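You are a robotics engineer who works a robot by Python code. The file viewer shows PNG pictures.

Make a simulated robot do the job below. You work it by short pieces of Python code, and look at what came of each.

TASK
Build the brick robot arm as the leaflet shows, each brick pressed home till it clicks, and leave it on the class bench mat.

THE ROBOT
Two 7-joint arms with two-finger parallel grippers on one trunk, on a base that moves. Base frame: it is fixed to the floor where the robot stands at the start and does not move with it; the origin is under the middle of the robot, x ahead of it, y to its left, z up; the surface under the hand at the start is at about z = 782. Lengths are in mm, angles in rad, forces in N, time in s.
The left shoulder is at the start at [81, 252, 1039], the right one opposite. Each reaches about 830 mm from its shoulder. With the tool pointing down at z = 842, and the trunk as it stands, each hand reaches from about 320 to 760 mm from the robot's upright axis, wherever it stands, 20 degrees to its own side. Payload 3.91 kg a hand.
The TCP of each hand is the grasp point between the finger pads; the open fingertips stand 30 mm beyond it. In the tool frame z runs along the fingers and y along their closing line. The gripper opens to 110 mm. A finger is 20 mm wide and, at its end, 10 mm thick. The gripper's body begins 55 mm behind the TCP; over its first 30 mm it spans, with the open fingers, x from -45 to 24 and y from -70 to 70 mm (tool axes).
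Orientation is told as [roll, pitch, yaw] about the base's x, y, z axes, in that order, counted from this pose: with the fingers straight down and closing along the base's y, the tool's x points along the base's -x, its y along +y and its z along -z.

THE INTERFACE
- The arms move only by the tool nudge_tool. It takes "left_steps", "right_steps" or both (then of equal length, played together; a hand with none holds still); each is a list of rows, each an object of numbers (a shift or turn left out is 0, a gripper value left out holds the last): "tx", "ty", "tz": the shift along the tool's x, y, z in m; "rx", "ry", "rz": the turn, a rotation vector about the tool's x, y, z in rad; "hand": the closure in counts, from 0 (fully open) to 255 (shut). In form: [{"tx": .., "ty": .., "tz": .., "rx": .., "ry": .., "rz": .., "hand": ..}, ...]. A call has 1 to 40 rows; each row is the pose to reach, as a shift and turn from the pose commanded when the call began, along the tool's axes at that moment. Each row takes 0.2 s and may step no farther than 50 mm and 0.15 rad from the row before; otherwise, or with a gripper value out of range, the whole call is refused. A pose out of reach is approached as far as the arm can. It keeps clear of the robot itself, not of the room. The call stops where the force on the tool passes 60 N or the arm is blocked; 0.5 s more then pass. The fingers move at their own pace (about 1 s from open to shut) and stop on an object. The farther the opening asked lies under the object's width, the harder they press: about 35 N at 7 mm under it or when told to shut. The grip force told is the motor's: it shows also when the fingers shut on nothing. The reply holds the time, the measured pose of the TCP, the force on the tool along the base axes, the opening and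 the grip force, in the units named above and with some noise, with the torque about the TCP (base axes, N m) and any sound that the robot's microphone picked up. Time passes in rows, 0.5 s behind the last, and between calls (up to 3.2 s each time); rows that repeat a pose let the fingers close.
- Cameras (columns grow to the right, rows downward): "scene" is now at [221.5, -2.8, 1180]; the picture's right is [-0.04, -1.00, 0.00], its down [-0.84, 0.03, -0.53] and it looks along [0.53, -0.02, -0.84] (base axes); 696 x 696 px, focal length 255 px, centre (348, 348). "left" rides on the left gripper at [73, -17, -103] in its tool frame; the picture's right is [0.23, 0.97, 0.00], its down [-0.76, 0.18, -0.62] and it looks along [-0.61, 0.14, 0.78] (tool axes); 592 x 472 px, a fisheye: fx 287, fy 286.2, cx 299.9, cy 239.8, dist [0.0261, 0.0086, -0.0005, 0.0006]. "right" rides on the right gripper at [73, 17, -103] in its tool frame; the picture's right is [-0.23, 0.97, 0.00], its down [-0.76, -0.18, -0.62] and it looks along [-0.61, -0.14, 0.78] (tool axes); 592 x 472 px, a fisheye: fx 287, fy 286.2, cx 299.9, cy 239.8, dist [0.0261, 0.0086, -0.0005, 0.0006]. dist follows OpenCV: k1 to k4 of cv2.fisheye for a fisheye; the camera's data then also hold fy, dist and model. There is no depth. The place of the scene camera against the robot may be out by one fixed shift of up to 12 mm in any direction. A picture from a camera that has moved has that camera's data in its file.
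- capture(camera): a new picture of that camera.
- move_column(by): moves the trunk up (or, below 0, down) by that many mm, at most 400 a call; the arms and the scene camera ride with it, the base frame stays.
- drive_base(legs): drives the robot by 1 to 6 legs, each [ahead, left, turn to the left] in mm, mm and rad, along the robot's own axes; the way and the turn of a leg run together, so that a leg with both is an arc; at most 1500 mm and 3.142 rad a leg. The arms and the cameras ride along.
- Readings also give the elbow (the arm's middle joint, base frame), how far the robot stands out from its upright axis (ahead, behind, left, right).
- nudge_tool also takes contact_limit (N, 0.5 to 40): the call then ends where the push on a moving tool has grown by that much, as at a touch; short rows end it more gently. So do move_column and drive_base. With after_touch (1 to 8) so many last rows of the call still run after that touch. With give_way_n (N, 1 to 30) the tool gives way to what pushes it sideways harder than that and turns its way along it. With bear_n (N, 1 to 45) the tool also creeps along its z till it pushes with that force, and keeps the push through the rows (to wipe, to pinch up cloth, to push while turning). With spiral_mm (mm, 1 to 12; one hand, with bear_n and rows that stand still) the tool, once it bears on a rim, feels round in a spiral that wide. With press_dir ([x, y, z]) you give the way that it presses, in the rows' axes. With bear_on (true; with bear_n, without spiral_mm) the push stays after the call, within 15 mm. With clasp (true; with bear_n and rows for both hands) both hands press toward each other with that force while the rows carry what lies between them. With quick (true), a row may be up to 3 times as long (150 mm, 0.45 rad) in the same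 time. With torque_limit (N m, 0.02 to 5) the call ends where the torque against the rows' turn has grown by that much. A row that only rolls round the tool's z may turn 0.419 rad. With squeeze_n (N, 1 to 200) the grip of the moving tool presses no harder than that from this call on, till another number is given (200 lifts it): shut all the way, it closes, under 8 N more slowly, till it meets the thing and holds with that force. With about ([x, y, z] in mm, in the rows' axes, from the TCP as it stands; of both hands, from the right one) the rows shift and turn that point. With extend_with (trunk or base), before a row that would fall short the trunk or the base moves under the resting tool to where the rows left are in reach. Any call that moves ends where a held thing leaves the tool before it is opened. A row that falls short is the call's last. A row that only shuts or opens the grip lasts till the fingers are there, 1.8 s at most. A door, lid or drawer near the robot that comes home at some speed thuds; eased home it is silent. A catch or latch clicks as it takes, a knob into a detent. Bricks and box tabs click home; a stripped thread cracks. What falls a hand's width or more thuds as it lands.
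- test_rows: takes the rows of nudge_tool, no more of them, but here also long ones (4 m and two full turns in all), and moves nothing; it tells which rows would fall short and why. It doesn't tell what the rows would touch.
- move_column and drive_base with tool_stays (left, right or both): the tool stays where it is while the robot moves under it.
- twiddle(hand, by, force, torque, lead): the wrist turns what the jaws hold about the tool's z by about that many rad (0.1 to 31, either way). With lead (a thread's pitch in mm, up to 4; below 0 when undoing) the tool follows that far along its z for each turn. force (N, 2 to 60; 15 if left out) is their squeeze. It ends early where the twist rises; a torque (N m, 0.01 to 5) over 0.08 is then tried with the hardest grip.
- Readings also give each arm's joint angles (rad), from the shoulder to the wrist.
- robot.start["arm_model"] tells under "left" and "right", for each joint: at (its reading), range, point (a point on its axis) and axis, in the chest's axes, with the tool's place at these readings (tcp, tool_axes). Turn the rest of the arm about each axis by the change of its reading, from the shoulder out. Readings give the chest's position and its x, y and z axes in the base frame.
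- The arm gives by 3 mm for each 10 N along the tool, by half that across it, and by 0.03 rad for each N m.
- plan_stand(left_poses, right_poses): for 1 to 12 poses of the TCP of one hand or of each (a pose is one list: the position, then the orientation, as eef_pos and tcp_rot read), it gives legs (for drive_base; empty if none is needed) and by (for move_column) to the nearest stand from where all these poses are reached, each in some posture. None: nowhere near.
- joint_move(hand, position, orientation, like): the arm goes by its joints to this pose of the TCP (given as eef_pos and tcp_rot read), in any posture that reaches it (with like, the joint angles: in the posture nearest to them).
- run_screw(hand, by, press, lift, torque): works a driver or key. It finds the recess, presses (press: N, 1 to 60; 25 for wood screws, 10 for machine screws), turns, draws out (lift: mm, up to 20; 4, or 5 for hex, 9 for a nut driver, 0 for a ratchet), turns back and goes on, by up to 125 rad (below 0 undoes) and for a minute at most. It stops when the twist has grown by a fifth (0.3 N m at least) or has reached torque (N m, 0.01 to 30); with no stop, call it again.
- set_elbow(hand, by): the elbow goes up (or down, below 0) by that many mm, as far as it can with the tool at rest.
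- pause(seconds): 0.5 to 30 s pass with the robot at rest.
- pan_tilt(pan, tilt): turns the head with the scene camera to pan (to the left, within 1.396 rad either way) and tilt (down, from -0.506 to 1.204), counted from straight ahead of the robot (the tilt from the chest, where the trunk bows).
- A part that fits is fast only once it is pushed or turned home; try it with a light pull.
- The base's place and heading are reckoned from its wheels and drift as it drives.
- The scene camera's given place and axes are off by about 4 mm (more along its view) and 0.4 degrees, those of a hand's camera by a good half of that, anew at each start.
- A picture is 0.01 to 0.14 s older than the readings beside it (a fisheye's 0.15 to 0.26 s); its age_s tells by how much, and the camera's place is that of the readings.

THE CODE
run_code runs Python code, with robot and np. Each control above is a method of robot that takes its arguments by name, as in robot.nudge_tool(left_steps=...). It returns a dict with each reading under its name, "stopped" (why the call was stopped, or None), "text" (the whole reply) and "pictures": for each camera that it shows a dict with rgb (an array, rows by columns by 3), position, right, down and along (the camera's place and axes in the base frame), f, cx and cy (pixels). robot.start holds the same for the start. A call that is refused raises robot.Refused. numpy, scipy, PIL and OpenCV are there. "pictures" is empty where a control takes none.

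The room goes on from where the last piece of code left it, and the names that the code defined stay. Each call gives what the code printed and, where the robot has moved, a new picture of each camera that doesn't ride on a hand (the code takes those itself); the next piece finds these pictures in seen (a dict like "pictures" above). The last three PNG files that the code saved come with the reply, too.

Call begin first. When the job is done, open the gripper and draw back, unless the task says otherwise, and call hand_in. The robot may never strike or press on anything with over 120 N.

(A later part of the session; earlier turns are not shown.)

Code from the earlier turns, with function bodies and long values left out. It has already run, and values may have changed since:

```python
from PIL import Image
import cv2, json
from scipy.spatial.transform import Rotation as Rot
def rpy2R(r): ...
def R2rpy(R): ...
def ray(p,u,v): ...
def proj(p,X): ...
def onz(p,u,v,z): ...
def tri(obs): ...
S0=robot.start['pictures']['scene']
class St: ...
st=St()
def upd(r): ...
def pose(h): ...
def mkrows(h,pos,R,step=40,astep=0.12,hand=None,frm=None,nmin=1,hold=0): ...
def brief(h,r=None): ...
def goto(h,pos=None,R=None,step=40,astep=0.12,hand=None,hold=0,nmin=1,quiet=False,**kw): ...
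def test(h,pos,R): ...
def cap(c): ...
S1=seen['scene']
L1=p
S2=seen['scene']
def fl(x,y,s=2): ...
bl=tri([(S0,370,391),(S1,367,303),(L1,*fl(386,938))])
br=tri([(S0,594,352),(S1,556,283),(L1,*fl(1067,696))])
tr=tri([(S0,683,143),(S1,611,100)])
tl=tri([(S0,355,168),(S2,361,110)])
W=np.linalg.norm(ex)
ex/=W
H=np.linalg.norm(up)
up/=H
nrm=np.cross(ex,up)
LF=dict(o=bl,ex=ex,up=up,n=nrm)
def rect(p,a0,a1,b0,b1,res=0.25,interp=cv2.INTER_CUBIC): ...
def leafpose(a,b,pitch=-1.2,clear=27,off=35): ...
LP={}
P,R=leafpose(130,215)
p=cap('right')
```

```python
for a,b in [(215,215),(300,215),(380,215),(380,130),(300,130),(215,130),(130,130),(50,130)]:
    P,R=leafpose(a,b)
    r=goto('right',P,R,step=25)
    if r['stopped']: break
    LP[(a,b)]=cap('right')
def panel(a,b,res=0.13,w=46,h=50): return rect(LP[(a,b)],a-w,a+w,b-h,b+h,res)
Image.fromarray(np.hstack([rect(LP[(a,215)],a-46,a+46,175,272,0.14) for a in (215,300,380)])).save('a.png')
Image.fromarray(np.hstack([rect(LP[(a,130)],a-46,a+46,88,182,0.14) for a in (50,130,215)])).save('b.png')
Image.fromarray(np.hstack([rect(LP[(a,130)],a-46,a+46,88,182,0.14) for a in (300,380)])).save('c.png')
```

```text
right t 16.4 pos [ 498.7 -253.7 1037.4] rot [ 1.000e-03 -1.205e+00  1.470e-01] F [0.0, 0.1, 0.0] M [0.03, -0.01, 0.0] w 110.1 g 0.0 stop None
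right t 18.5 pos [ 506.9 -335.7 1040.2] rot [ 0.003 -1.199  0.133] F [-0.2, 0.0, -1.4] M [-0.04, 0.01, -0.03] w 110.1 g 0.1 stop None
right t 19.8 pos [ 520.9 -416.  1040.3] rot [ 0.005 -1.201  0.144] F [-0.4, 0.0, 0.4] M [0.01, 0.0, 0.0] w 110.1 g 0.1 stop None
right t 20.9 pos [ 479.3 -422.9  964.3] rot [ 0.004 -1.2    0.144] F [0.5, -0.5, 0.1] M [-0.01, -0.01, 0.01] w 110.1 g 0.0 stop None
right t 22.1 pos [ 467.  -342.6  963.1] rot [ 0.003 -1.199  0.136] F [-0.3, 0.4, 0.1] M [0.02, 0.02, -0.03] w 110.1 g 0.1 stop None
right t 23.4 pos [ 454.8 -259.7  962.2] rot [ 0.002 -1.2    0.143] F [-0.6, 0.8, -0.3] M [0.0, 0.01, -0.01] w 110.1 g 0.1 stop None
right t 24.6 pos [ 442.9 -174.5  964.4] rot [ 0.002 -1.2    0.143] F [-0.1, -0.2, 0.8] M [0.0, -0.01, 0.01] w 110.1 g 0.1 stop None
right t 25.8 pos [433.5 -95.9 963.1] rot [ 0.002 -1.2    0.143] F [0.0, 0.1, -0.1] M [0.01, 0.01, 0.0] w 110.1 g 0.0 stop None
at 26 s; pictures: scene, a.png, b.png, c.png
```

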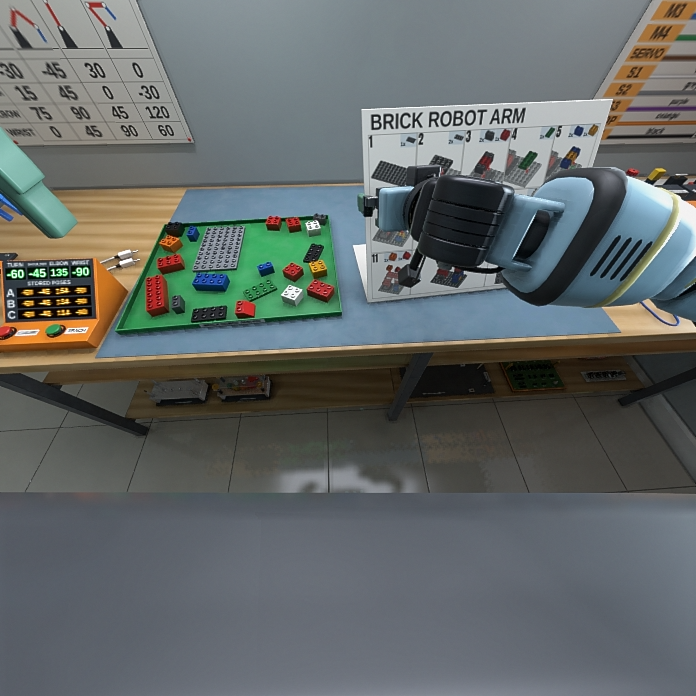

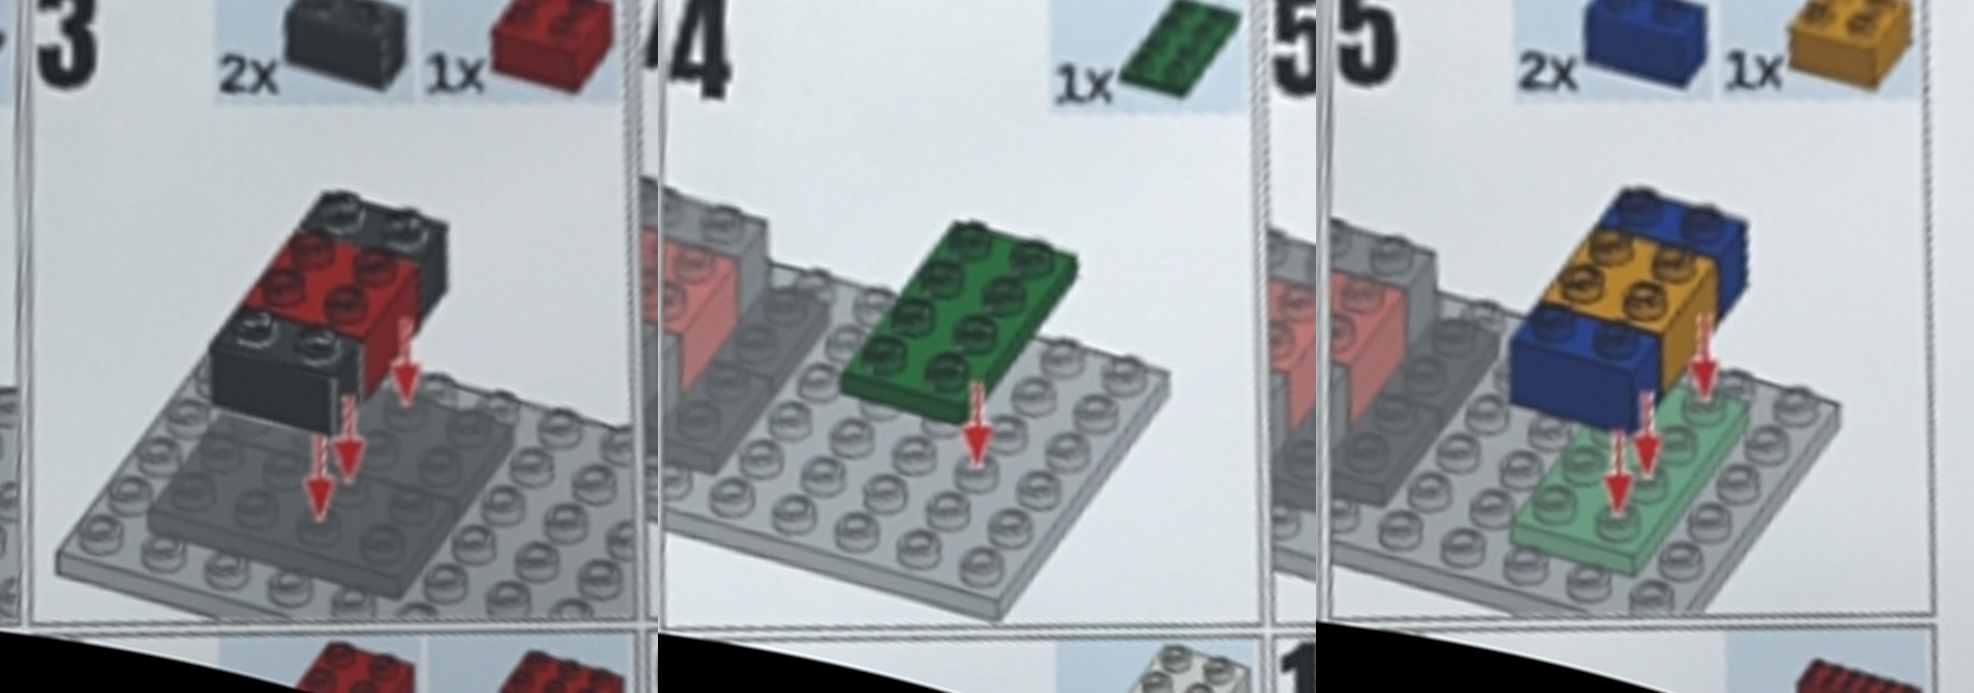

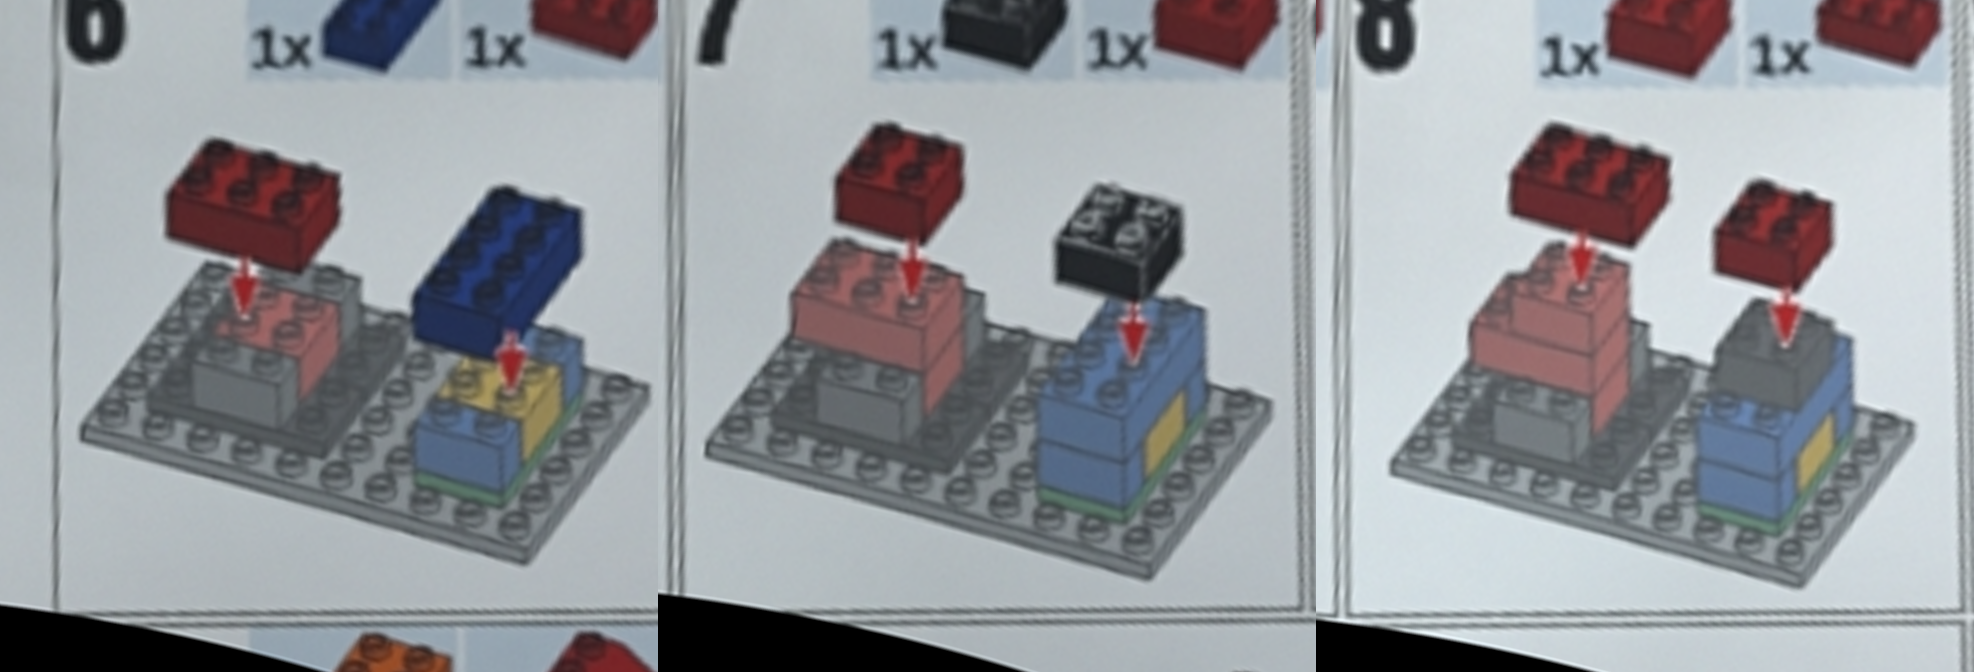

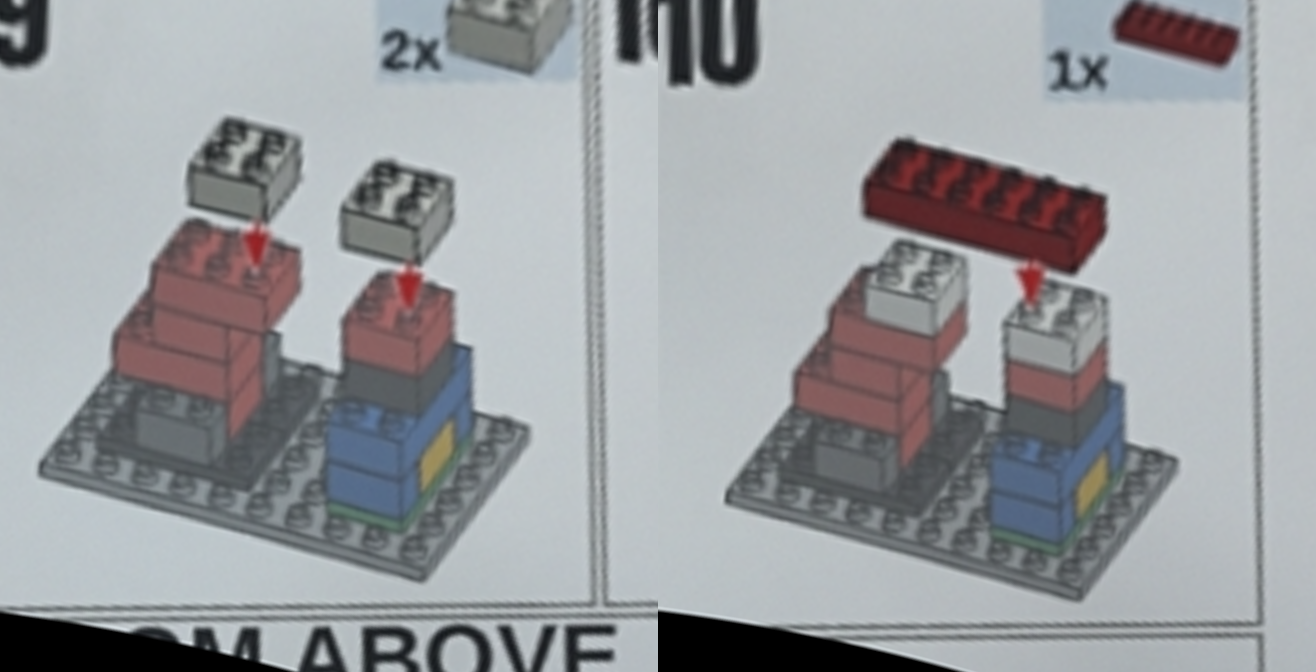

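```python
print(st.r['right_elbow'])
for a,b in [(50,55),(175,55),(340,55)]:
    P,R=leafpose(a,b,pitch=-1.0,off=25,clear=27)
    print(P.round(0), (P+R@np.array([73,17,-103.])).round(0))
    t=robot.test_rows(right_steps=mkrows('right',P,R,step=25)); print(t['text'])
    if 'every row' not in t['text']: continue
    r=goto('right',P,R,step=25)
    print(st.r['right_elbow'])
    if r['stopped']: break
    LP[(a,b)]=cap('right')
ims=[rect(LP[(a,55)],a-w,a+w,0,100,0.14) for a,w in ((50,46),(175,50),(340,75)) if (a,55) in LP]
Image.fromarray(np.hstack(ims[:2])).save('a.png');Image.fromarray(ims[-1]).save('b.png')
```

```text
[169.4, -415.9, 1008.4]
[ 392. -102.  889.] [ 265. -103.  883.]
every row is in reach
right t 27.6 pos [ 391.4 -101.5  888.4] rot [-0.014 -1.002  0.15 ] F [0.1, 1.5, -0.4] M [0.03, -0.04, 0.0] w 110.1 g 0.2 stop None
[160.7, -423.8, 986.4]
[ 410. -225.  889.] [ 283. -227.  883.]
every row is in reach
right t 29.3 pos [ 411.4 -223.4  892. ] rot [ 0.005 -0.995  0.144] F [-0.3, 0.2, -0.1] M [0.01, -0.01, -0.04] w 110.1 g 0.0 stop None
[90.5, -512.3, 1004.6]
[ 433. -389.  890.] [ 306. -390.  884.]
every row is in reach
right t 31.1 pos [ 431.7 -389.3  890.2] rot [ 0.003 -1.     0.146] F [0.1, -0.9, 0.1] M [-0.01, -0.03, 0.04] w 110.1 g 0.1 stop None
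[3.2, -563.0, 1023.8]
at 31 s; pictures: scene, a.png, b.png
```

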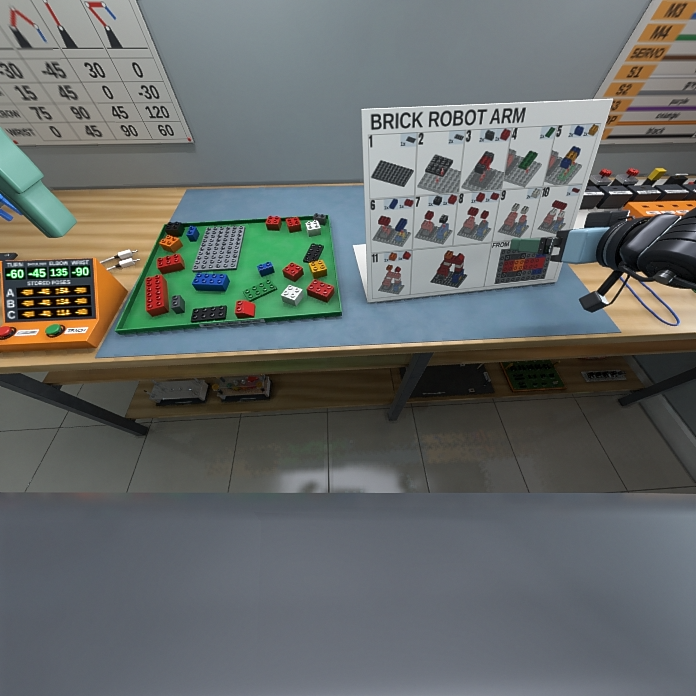

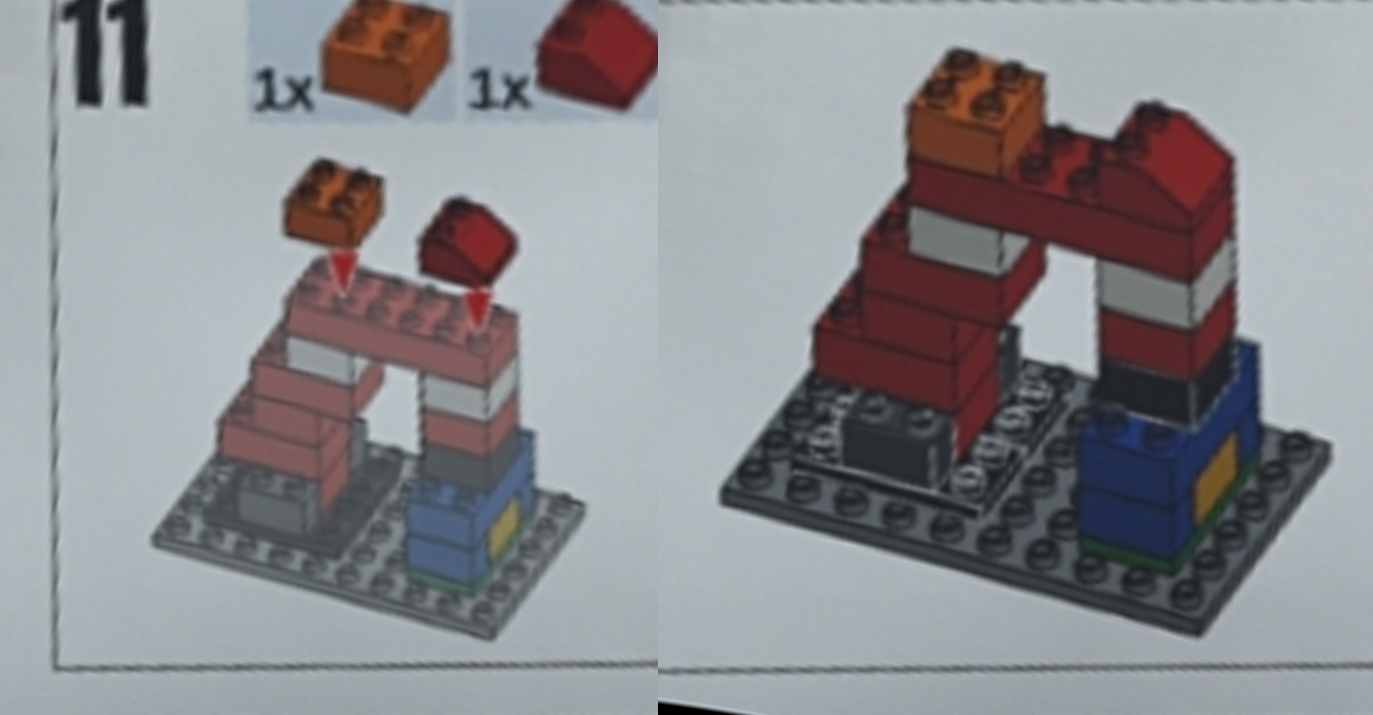

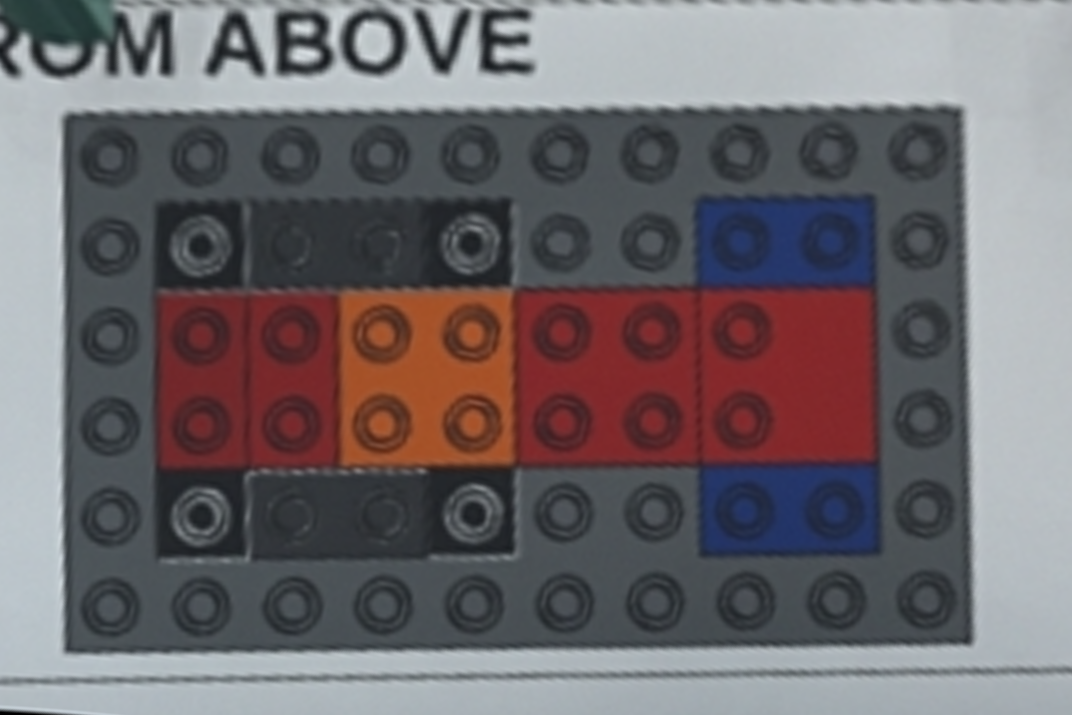

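```python
import pickle
pickle.dump(dict(LP=LP,LF=LF),open('leaf.pkl','wb'))
goto('right',[340,-380,960],rpy2R([0,-0.6,0.1]))
goto('right',[330,-330,930],rpy2R([0,0.15,0.06]))
p=cap('right'); MR1=p
def ortho(p,x0,x1,y0,y1,z,res=0.5,grid=50):
    # picture: up = +x, left = +y
    xs=np.arange(x1,x0,-res); ys=np.arange(y1,y0,-res)
    Y,X=np.meshgrid(ys,xs)
    P=np.stack([X,Y,np.full_like(X,z)],-1)
    uv=proj(p,P).astype(np.float32)
    im=cv2.remap(p['rgb'],uv[...,0],uv[...,1],cv2.INTER_CUBIC)
    if grid:
        for x in range(int(np.ceil(x0/grid))*grid,int(x1)+1,grid):
            v=int(round((x1-x)/res)); cv2.putText(im,str(x),(2,v+4),0,0.45,(255,255,0),1)
            for y in range(int(np.ceil(y0/grid))*grid,int(y1)+1,grid):
                u=int(round((y1-y)/res)); cv2.drawMarker(im,(u,v),(255,255,0),cv2.MARKER_CROSS,7,1)
        for y in range(int(np.ceil(y0/grid))*grid,int(y1)+1,grid):
            u=int(round((y1-y)/res)); cv2.putText(im,str(y),(u-14,12),0,0.45,(255,255,0),1)
    return im
Image.fromarray(ortho(p,230,500,-560,40,782,0.5)).save('a.png')
print(st.r['right_elbow'])
```

```text
right t 32.3 pos [ 340.1 -379.5  960. ] rot [ 0.    -0.606  0.097] F [1.0, 0.6, 0.4] M [0.04, 0.0, 0.01] w 110.1 g 0.0 stop None
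right t 34.3 pos [ 329.4 -330.1  928.8] rot [-0.008  0.155  0.057] F [-1.0, 0.1, 0.0] M [0.01, 0.0, -0.03] w 110.1 g 0.0 stop None
[104.3, -496.1, 1073.9]
at 34 s; pictures: scene, a.png
```

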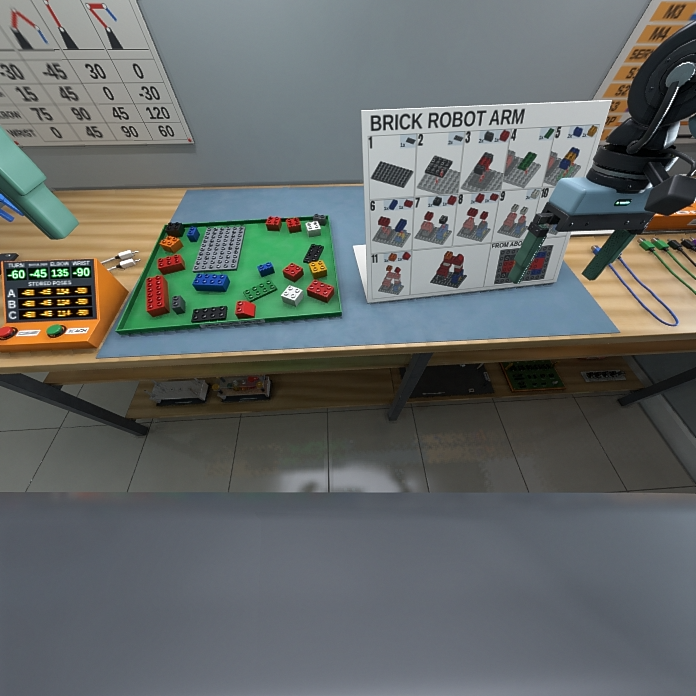

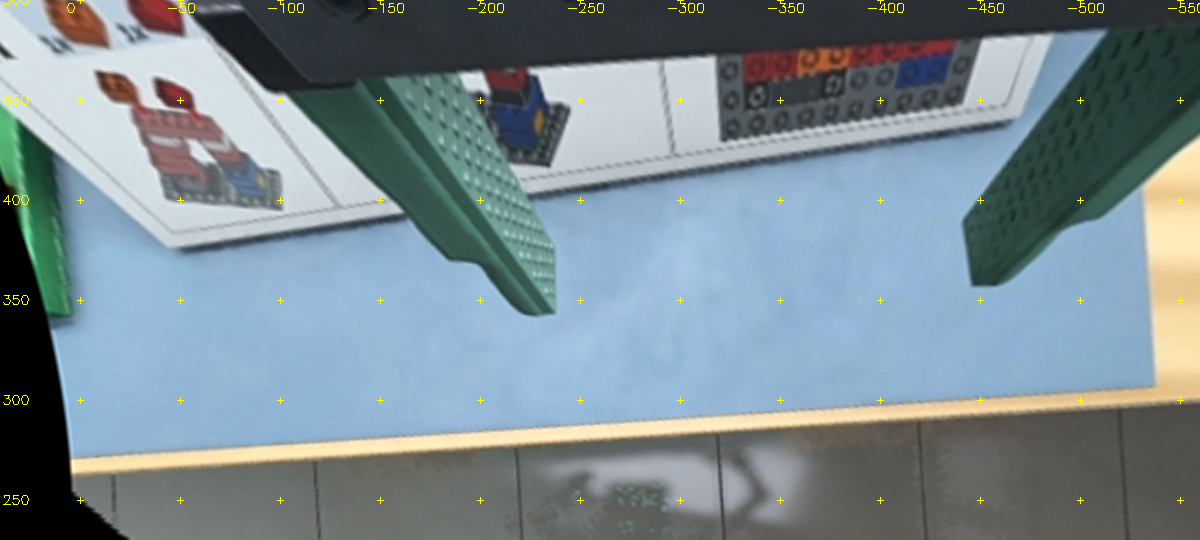

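```python
print(onz(S2,393,420,0),onz(S2,146,433,0),onz(S2,620,404,0))
goto('right',[150,-420,1000],rpy2R([0,0,0]))
r=upd(robot.drive_base(legs=[[190,0,0]]))
print(r['text'])
for P in ([660,470,812],[690,80,812],[780,280,812],[780,280,960],[340,250,812],[340,420,812],[350,-300,812],[350,-300,960]):
    rows=mkrows('left',P,rpy2R([0,0,0.1]))
    print(P,robot.test_rows(left_steps=rows)['text'])
```

```text
[ 383.20111188 -211.62695402    0.        ] [328.23110248 912.63090336   0.        ] [  456.5997448  -1312.98247377     0.        ]
right t 36.0 pos [ 152.  -419.8  998.9] rot [ 0.    -0.003  0.003] F [-0.2, 0.7, -0.5] M [-0.02, 0.02, -0.02] w 110.1 g 0.0 stop None
clock: 37.9
left_eef_pos: [373.0, 245.8, 1099.0]
left_tcp_rot: [0.001, 0.0, -0.009]
left_contact_force: [-0.6, -1.6, 0.0]
left_moment: [-0.01, 0.01, 0.06]
left_width: 110.0
left_gripper_force: 0.0
left_joint angles: [0.312, 2.354, 0.799, 2.019, 2.409, -1.546, 0.869]
left_elbow: [158.9, 471.2, 1273.4]
right_eef_pos: [338.8, -424.0, 998.5]
right_tcp_rot: [0.001, -0.001, -0.004]
right_contact_force: [0.4, -0.4, 0.0]
right_moment: [-0.01, 0.01, 0.02]
right_width: 110.1
right_gripper_force: 0.1
right_joint angles: [2.431, 1.513, -1.332, 2.168, -1.251, 1.977, -2.424]
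right_elbow: [108.6, -584.5, 1062.3]
trunk travel left (down, up): [-300.0, 215.0]
robot x, y, heading: [-10.4, 1.0, -0.008]
stands out: [435.0, 315.0, 551.0, 650.0]
chest position: [54.4, -2.2, 1050.3]
chest axes: [[0.8324, -0.0076, -0.5541], [0.0091, 1.0, 0.0], [0.5541, -0.0051, 0.8324]]
head pan, tilt: [0.0, 0.998]
[660, 470, 812] every row is in reach
[690, 80, 812] left hand would fall short: row 7, 8, 9, 10, 11, 12 (row 7: joint 2 at its end (1 is at the shoulder); short by 25.0 mm and 0.0 rad; another posture of the arm reaches the last pose; with extend_with the robot looks for a place from which the rows are in reach)
[780, 280, 812] left hand would fall short: row 9, 10, 11, 12, 13 (row 9: joint 2 at its end (1 is at the shoulder); short by 17.0 mm and 0.0 rad; no clear posture reaches the last pose from here; it does with the base 100.0 mm ahead and 0.0 to the left and the trunk moved by -150.0; with extend_with the robot looks for a place from which the rows are in reach)
[780, 280, 960] left hand would fall short: row 7, 8, 9, 10, 11 (row 7: joint 2 at its end (1 is at the shoulder); short by 15.0 mm and 0.0 rad; no clear posture reaches the last pose from here; it does with the base 200.0 mm ahead and 0.0 to the left; with extend_with the robot looks for a place from which the rows are in reach)
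[340, 250, 812] every row is in reach
[340, 420, 812] every row is in reach
[350, -300, 812] left hand would fall short: row 5, 6, 7, 8, 9, 10, 11, 12, 13, 14, 15, 16 (row 5: joint 2 at its end (1 is at the shoulder); short by 30.0 mm and 0.0 rad; no clear posture reaches the last pose from here; it does with the base -141.0 mm ahead and -141.0 to the left; with extend_with the robot looks for a place from which the rows are in reach)
[350, -300, 960] left hand would fall short: row 3, 4, 5, 6, 7, 8, 9, 10, 11, 12, 13, 14, 15 (row 3: the arm would meet the robot's body; short by 32.0 mm and 0.0 rad; no clear posture reaches the last pose from here; it does with the base 0.0 mm ahead and -200.0 to the left; with extend_with the robot looks for a place from which the rows are in reach)
at 38 s; pictures: scene
```

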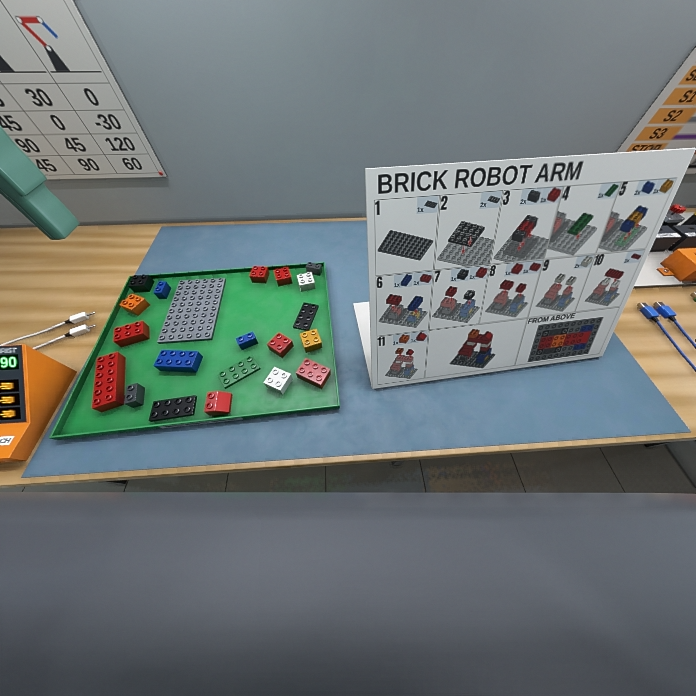

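```python
from scipy.optimize import least_squares
AM=robot.start['arm_model']
def fk(h,q,chest=None,pts=False):
    m=AM[h]
    cp,ca=chest if chest is not None else (np.array(st.r['chest position']),np.array(st.r['chest axes']))
    Rm=np.eye(3); t=np.zeros(3); P=[]
    for i in range(7):
        a=np.array(m['axis'][i]); a=a/np.linalg.norm(a); p=np.array(m['point'][i])
        P.append(Rm@p+t)
        Ri=Rot.from_rotvec(a*(q[i]-m['at'][i])).as_matrix()
        t=Rm@(p-Ri@p)+t; Rm=Rm@Ri
    tcp=Rm@np.array(m['tcp'])+t; Rt=Rm@np.array(m['tool_axes']).T
    C=ca.T
    if pts: return cp+C@tcp, C@Rt, np.array([cp+C@x for x in P])
    return cp+C@tcp, C@Rt
for h in ('left','right'):
    p,R,P=fk(h,st.r[h+'_joint angles'],pts=True); print(p,R2rpy(R),st.r[h+'_eef_pos']); print(P.round(0))
def ik(h,pos,R,q0,chest=None,w=0.5):
    rg=np.array(AM[h]['range']); lo,hi=rg[:,0]+0.02,rg[:,1]-0.02
    def f(q):
        p,Rr=fk(h,q,chest)
        return np.r_[p-pos,200*Rot.from_matrix(Rr@R.T).as_rotvec(),w*(q-q0)]
    s=least_squares(f,np.clip(q0,lo+1e-3,hi-1e-3),bounds=(lo,hi))
    return s.x,np.linalg.norm(s.fun[:6])
rng=np.random.default_rng(0)
rg=np.array(AM['left']['range'])
for k in range(25):
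    q0=rng.uniform(rg[:,0],rg[:,1])
    q,e=ik('left',np.array([520,250,850.]),rpy2R([0,0,0]),q0,w=0.1)
    if e<1: print(q.round(2),fk('left',q,pts=True)[2][3].round(0))
```

```text
[ 375.29336564  245.47901911 1098.80917579] [-0.0016237   0.00185367 -0.00795827] [373.0, 245.8, 1099.0]
[[  73.  180. 1039.]
 [  73.  250. 1039.]
 [  93.  320. 1107.]
 [ 163.  469. 1274.]
 [ 242.  406. 1294.]
 [ 376.  246. 1289.]
 [ 376.  246. 1234.]]
[ 339.42268265 -424.30604668  999.35085844] [ 0.0011979  -0.00017754 -0.00331545] [338.8, -424.0, 998.5]
[[  69. -184. 1039.]
 [  69. -254. 1039.]
 [  73. -354. 1041.]
 [ 110. -585. 1059.]
 [ 194. -550. 1107.]
 [ 339. -425. 1189.]
 [ 339. -424. 1134.]]
[-0.62  2.34  1.09  1.79 -1.37  1.31 -2.23] [ 315.  468. 1114.]
[ 1.78  0.79 -1.05  1.79 -1.78  1.86 -2.23] [315. 466. 959.]
[ 2.36  0.84 -1.83  1.79 -1.47  1.43 -2.21] [ 315.  477. 1080.]
[ 1.64  0.72 -0.85  1.79  1.25 -1.99  0.87] [315. 450. 925.]
[-0.32  2.55  0.62  1.79  2.07 -0.99  0.79] [ 315.  420. 1196.]
[ 2.29  0.85 -1.74  1.79 -1.5   1.48 -2.2 ] [ 315.  479. 1065.]
[ 1.64  0.72 -0.85  1.79  1.25 -1.99  0.87] [315. 450. 925.]
[ 1.64  0.72 -0.85  1.79  1.25 -1.99  0.87] [315. 450. 925.]
[-0.47  2.41  0.87  1.79  1.89 -1.17  0.88] [ 315.  452. 1151.]
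[ 1.64  0.72 -0.85  1.79 -1.9   1.99 -2.27] [315. 450. 925.]
[-0.94  2.28  1.51  1.79  1.59 -1.54  0.94] [ 315.  480. 1048.]
at 38 s; pictures: none, as the robot has not moved
```

```python
poses=[[745,270,812,0,0,0.1],[745,270,1000,0,0,0.1],[650,470,812,0,0,0],[690,80,812,0,0,0],[340,250,812,0,0,0],[340,420,812,0,0,0],[380,70,812,0,0,0],[380,70,900,0,0,0]]
print(robot.plan_stand(left_poses=poses)['text'])
print(robot.plan_stand(left_poses=poses[:4])['text'])
print(robot.plan_stand(left_poses=poses[2:])['text'])
q,e=ik('left',np.array([450,280,1050.]),rpy2R([0,0,0]),np.array([2.6,0.84,-1.83,1.79,1.67,-1.43,0.93]),w=1)
print(q,e,fk('left',q,pts=True)[2][3])
try:
    r=upd(robot.joint_move(hand='left',position=[450,280,1050],orientation=[0,0,0],like=[float(x) for x in q]))
    print(r['text'])
except robot.Refused as ex: print('refused',ex)
```

```text
legs: [[75.0, 225.0, 0.0], [0.0, 0.0, -1.047]]
by: 200.0
legs: [[150.0, 0.0, 0.0], [0.0, 0.0, -0.262]]
by: 0.0
legs: [[150.0, 0.0, 0.0], [0.0, 0.0, -0.262]]
by: 200.0
[ 2.79053512  0.96021513 -1.7538709   1.87371248  2.01697533 -1.78567194
  0.9377713 ] 0.002192545958584862 [ 252.30869462  503.77048837 1161.88033003]
clock: 43.6
left_eef_pos: [450.3, 279.2, 1050.1]
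left_tcp_rot: [-0.004, -0.003, -0.003]
left_contact_force: [0.7, 0.1, -0.2]
left_moment: [0.02, 0.02, 0.02]
left_width: 110.0
left_gripper_force: 0.1
left_joint angles: [2.742, 0.962, -1.709, 1.871, 1.998, -1.796, 0.944]
left_elbow: [255.2, 503.1, 1159.5]
right_eef_pos: [339.0, -424.0, 998.4]
right_tcp_rot: [0.001, -0.001, -0.004]
right_contact_force: [0.1, 0.5, -0.2]
right_moment: [-0.02, 0.01, 0.0]
right_width: 110.1
right_gripper_force: 0.0
right_joint angles: [2.269, 1.513, -1.18, 2.171, -1.262, 1.976, -2.424]
right_elbow: [109.6, -585.0, 1058.8]
trunk travel left (down, up): [-300.0, 215.0]
robot x, y, heading: [-10.0, 1.0, -0.008]
stands out: [511.0, 315.0, 579.0, 651.0]
chest position: [52.0, -2.2, 1053.2]
chest axes: [[0.8345, -0.0076, -0.5509], [0.0091, 1.0, 0.0], [0.5509, -0.005, 0.8346]]
head pan, tilt: [0.0, 0.998]
at 44 s; pictures: scene
```

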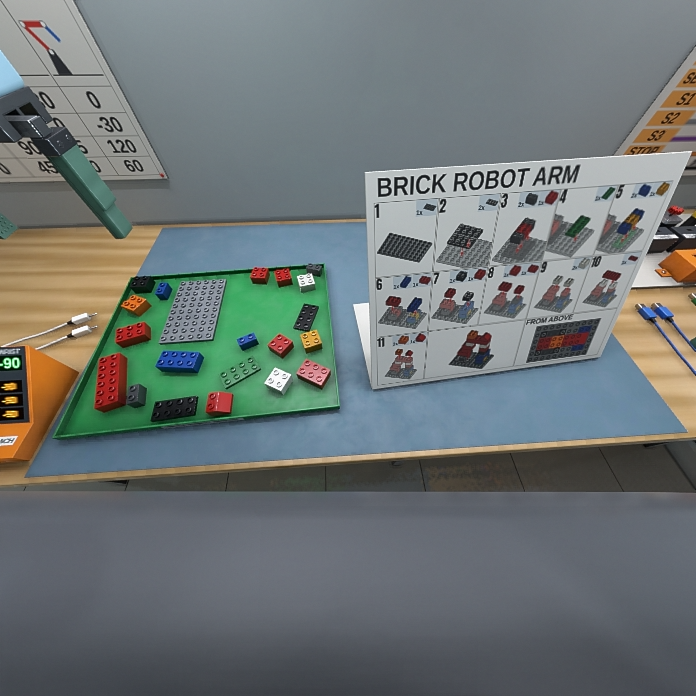

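```python
def shot(h='left',n=1):
    ps=[cap(h) for _ in range(n)]
    p=dict(ps[-1])
    if n>1:
        p['rgb']=np.clip(np.mean([q['rgb'].astype(np.float32) for q in ps],0)+0.5,0,255).astype(np.uint8)
        for k in ('position','right','down','along'): p[k]=np.mean([q[k] for q in ps],0)
    p['h']=h; p['w']=st.r[h+'_width']; p['tcp']=pose(h)
    return p
def show(p,name='a.png',s=2,crop=None):
    im=p['rgb'][::-1,::-1]
    if crop: im=im[crop[1]:crop[3],crop[0]:crop[2]]
    Image.fromarray(im).resize((int(im.shape[1]*s),int(im.shape[0]*s)),Image.LANCZOS).save(name)
V=[]
goto('left',[540,300,900],rpy2R([0,0.2,0]),hold=2)
p=shot(); V.append(p); show(p)
t,R=pose('left'); print(R.T@(p['position']-t), np.array([p['right'],p['down'],p['along']])@R)
for i in range(3):
    q=cap('left'); print(q['position'],q['along'],q['right'],q['age_s'])
print(st.r['left_elbow'],st.r['left_joint angles'])
```

```text
left t 45.2 pos [538.7 301.3 897.8] rot [0.01  0.2   0.007] F [0.3, -0.8, -0.5] M [0.03, -0.01, -0.02] w 110.0 g 0.0 stop None
[  71.31870468  -15.31843131 -103.75455665] [[ 0.2284876   0.97350951  0.0019738 ]
 [-0.76268406  0.18032622 -0.62116707]
 [-0.60512439  0.1404101   0.783717  ]]
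[ 489.5  284.6 1013.5] [ 0.4366  0.1513 -0.8869] [-0.2292  0.9719  0.053 ] 0.197
[ 489.5  284.6 1013.5] [ 0.4366  0.1513 -0.8869] [-0.2292  0.9719  0.053 ] 0.197
[ 489.5  284.6 1013.5] [ 0.4366  0.1513 -0.8869] [-0.2292  0.9719  0.053 ] 0.197
[321.0, 469.0, 1101.6] [2.416, 0.801, -1.848, 1.492, 1.88, -1.663, 0.675]
at 45 s; pictures: scene, a.png
```

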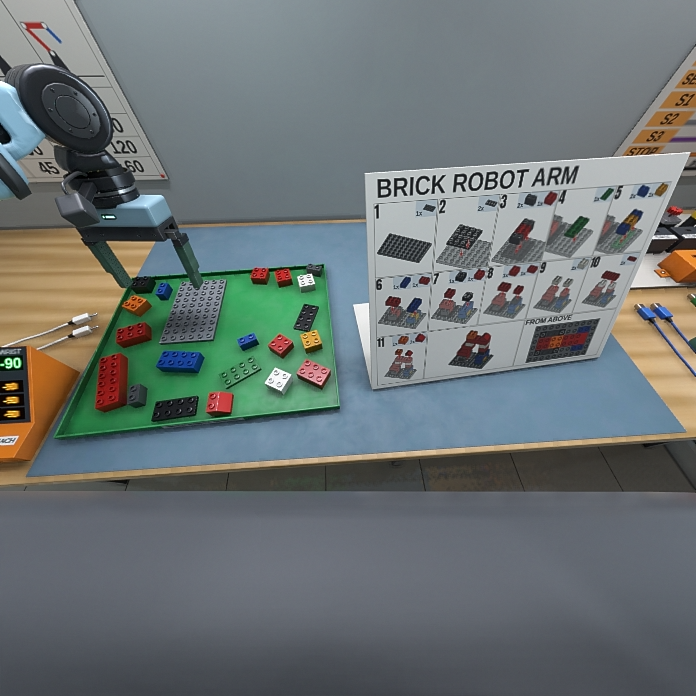

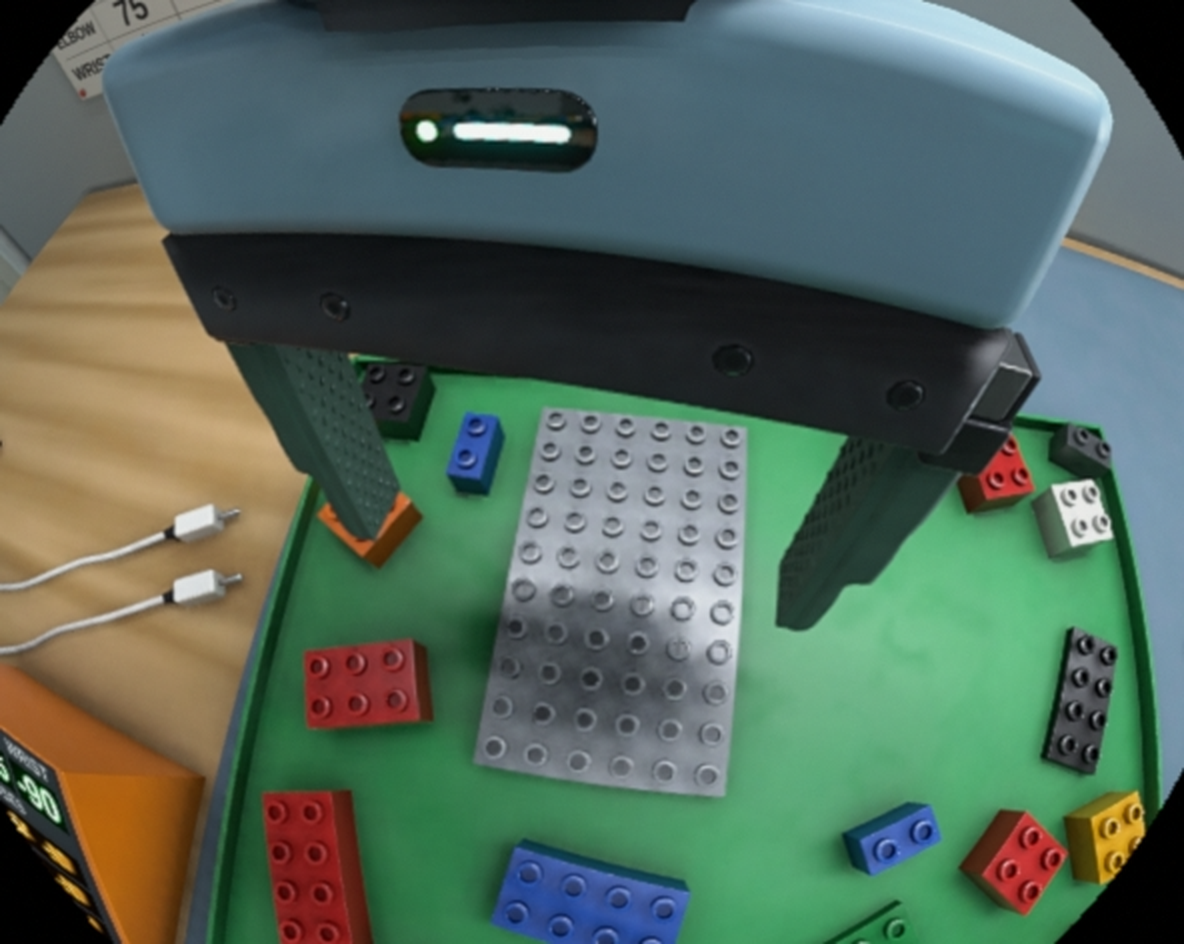

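```python
def rel(p):
    t,R=p['tcp']; M=np.array([p['right'],p['down'],p['along']])@R
    return R.T@(p['position']-t), M
M0=rel(V[0])[1]
for P,rp in [([560,310,860],[0,0,0.1]),([560,310,860],[0,0,0.9]),([560,310,870],[0,0,1.67]),([560,310,860],[0,0,-0.7]),([560,310,870],[0,0,-1.45]),([560,310,930],[0,0,0.1]),([500,310,860],[0,-0.4,0.1]),([560,250,880],[0.3,0,0.1]),([560,370,880],[-0.3,0,0.1])]:
    r=goto('left',P,rpy2R(rp),hold=2)
    p=shot(); V.append(p); c,M=rel(p)
    print('   ',c.round(2),(Rot.from_matrix(M.T@M0).as_rotvec()*1000).round(1),st.r['left_elbow'],st.r['left_joint angles'])
    if r['stopped']: break
Image.fromarray(np.vstack([np.hstack([v['rgb'][::-1,::-1] for v in V[1+3*k:4+3*k]]) for k in range(3)])).save('a.png')
```

```text
left t 46.0 pos [562.1 308.1 861.3] rot [-0.001  0.002  0.101] F [-0.2, 0.5, 0.3] M [-0.01, -0.02, 0.01] w 110.0 g 0.0 stop None
    [  71.15  -14.82 -101.54] [-1.6 -2.9  1.1] [307.8, 478.5, 1084.6] [2.363, 0.862, -1.852, 1.576, 1.71, -1.449, 0.796]
left t 48.0 pos [557.  311.5 860.4] rot [-0.002  0.004  0.9  ] F [-0.4, -0.4, -0.3] M [-0.01, -0.01, -0.01] w 110.0 g 0.0 stop None
    [  71.34  -16.66 -101.28] [-3.3 -4.1 -0.8] [308.8, 484.3, 1090.7] [2.377, 0.871, -1.888, 1.592, 1.716, -1.424, 1.597]
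left t 49.9 pos [562.6 309.4 869.4] rot [-1.000e-03  0.000e+00  1.667e+00] F [0.0, -0.3, -0.5] M [-0.03, 0.0, 0.06] w 110.0 g 0.2 stop None
    [  70.3   -19.64 -101.18] [-0.4 -1.6  1.9] [305.4, 480.4, 1097.3] [2.4, 0.855, -1.901, 1.573, 1.735, -1.431, 2.353]
left t 54.4 pos [558.4 310.7 860.8] rot [ 0.001 -0.004 -0.704] F [-0.1, -0.4, -0.1] M [0.02, -0.01, 0.03] w 110.0 g 0.0 stop None
    [  71.36  -15.19 -102.1 ] [-1.8 -2.   0.5] [305.9, 483.1, 1080.0] [2.293, 0.876, -1.794, 1.583, 1.665, -1.459, -0.002]
left t 56.3 pos [561.5 310.4 870. ] rot [-0.005  0.    -1.45 ] F [0.0, -0.2, -0.6] M [-0.01, 0.0, -0.01] w 110.0 g 0.0 stop None
    [  73.94  -17.12 -101.42] [-4.4 -1.5  1.7] [307.8, 482.2, 1084.2] [2.293, 0.871, -1.765, 1.569, 1.67, -1.494, -0.757]
left t 59.4 pos [560.1 310.  928.9] rot [0.001 0.001 0.109] F [-0.3, 0.2, 0.2] M [0.01, 0.01, -0.02] w 110.0 g 0.0 stop None
    [  70.91  -15.39 -103.44] [-3.8 -1.6  1.6] [304.3, 482.5, 1112.5] [2.412, 0.86, -1.768, 1.553, 1.745, -1.583, 0.794]
left t 60.7 pos [499.8 310.8 861.2] rot [ 0.003 -0.404  0.093] F [-0.5, 0.1, 0.5] M [-0.03, 0.0, -0.01] w 110.0 g 0.2 stop None
    [  71.78  -17.13 -101.75] [-0.3 -3.9  3.7] [232.8, 540.6, 1072.4] [2.332, 1.152, -1.845, 2.145, 1.206, -1.267, 1.162]
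left t 62.3 pos [560.6 249.5 880.1] rot [0.3   0.007 0.103] F [-0.2, -0.3, 0.2] M [-0.01, -0.06, 0.0] w 110.0 g 0.1 stop None
    [  72.81  -15.25 -101.33] [-3.1 -2.4  1.3] [352.9, 415.4, 1110.0] [2.353, 0.606, -1.869, 1.545, 1.599, -1.66, 1.014]
left t 64.0 pos [558.5 369.9 880.8] rot [-0.304 -0.009  0.099] F [-0.2, -0.5, -0.6] M [-0.03, 0.02, 0.0] w 110.0 g 0.1 stop None
    [  70.99  -16.9  -102.59] [-2.2 -0.6  2.3] [258.4, 525.7, 1062.5] [2.211, 1.065, -1.653, 1.48, 1.869, -1.398, 0.496]
at 64 s; pictures: scene, a.png
```

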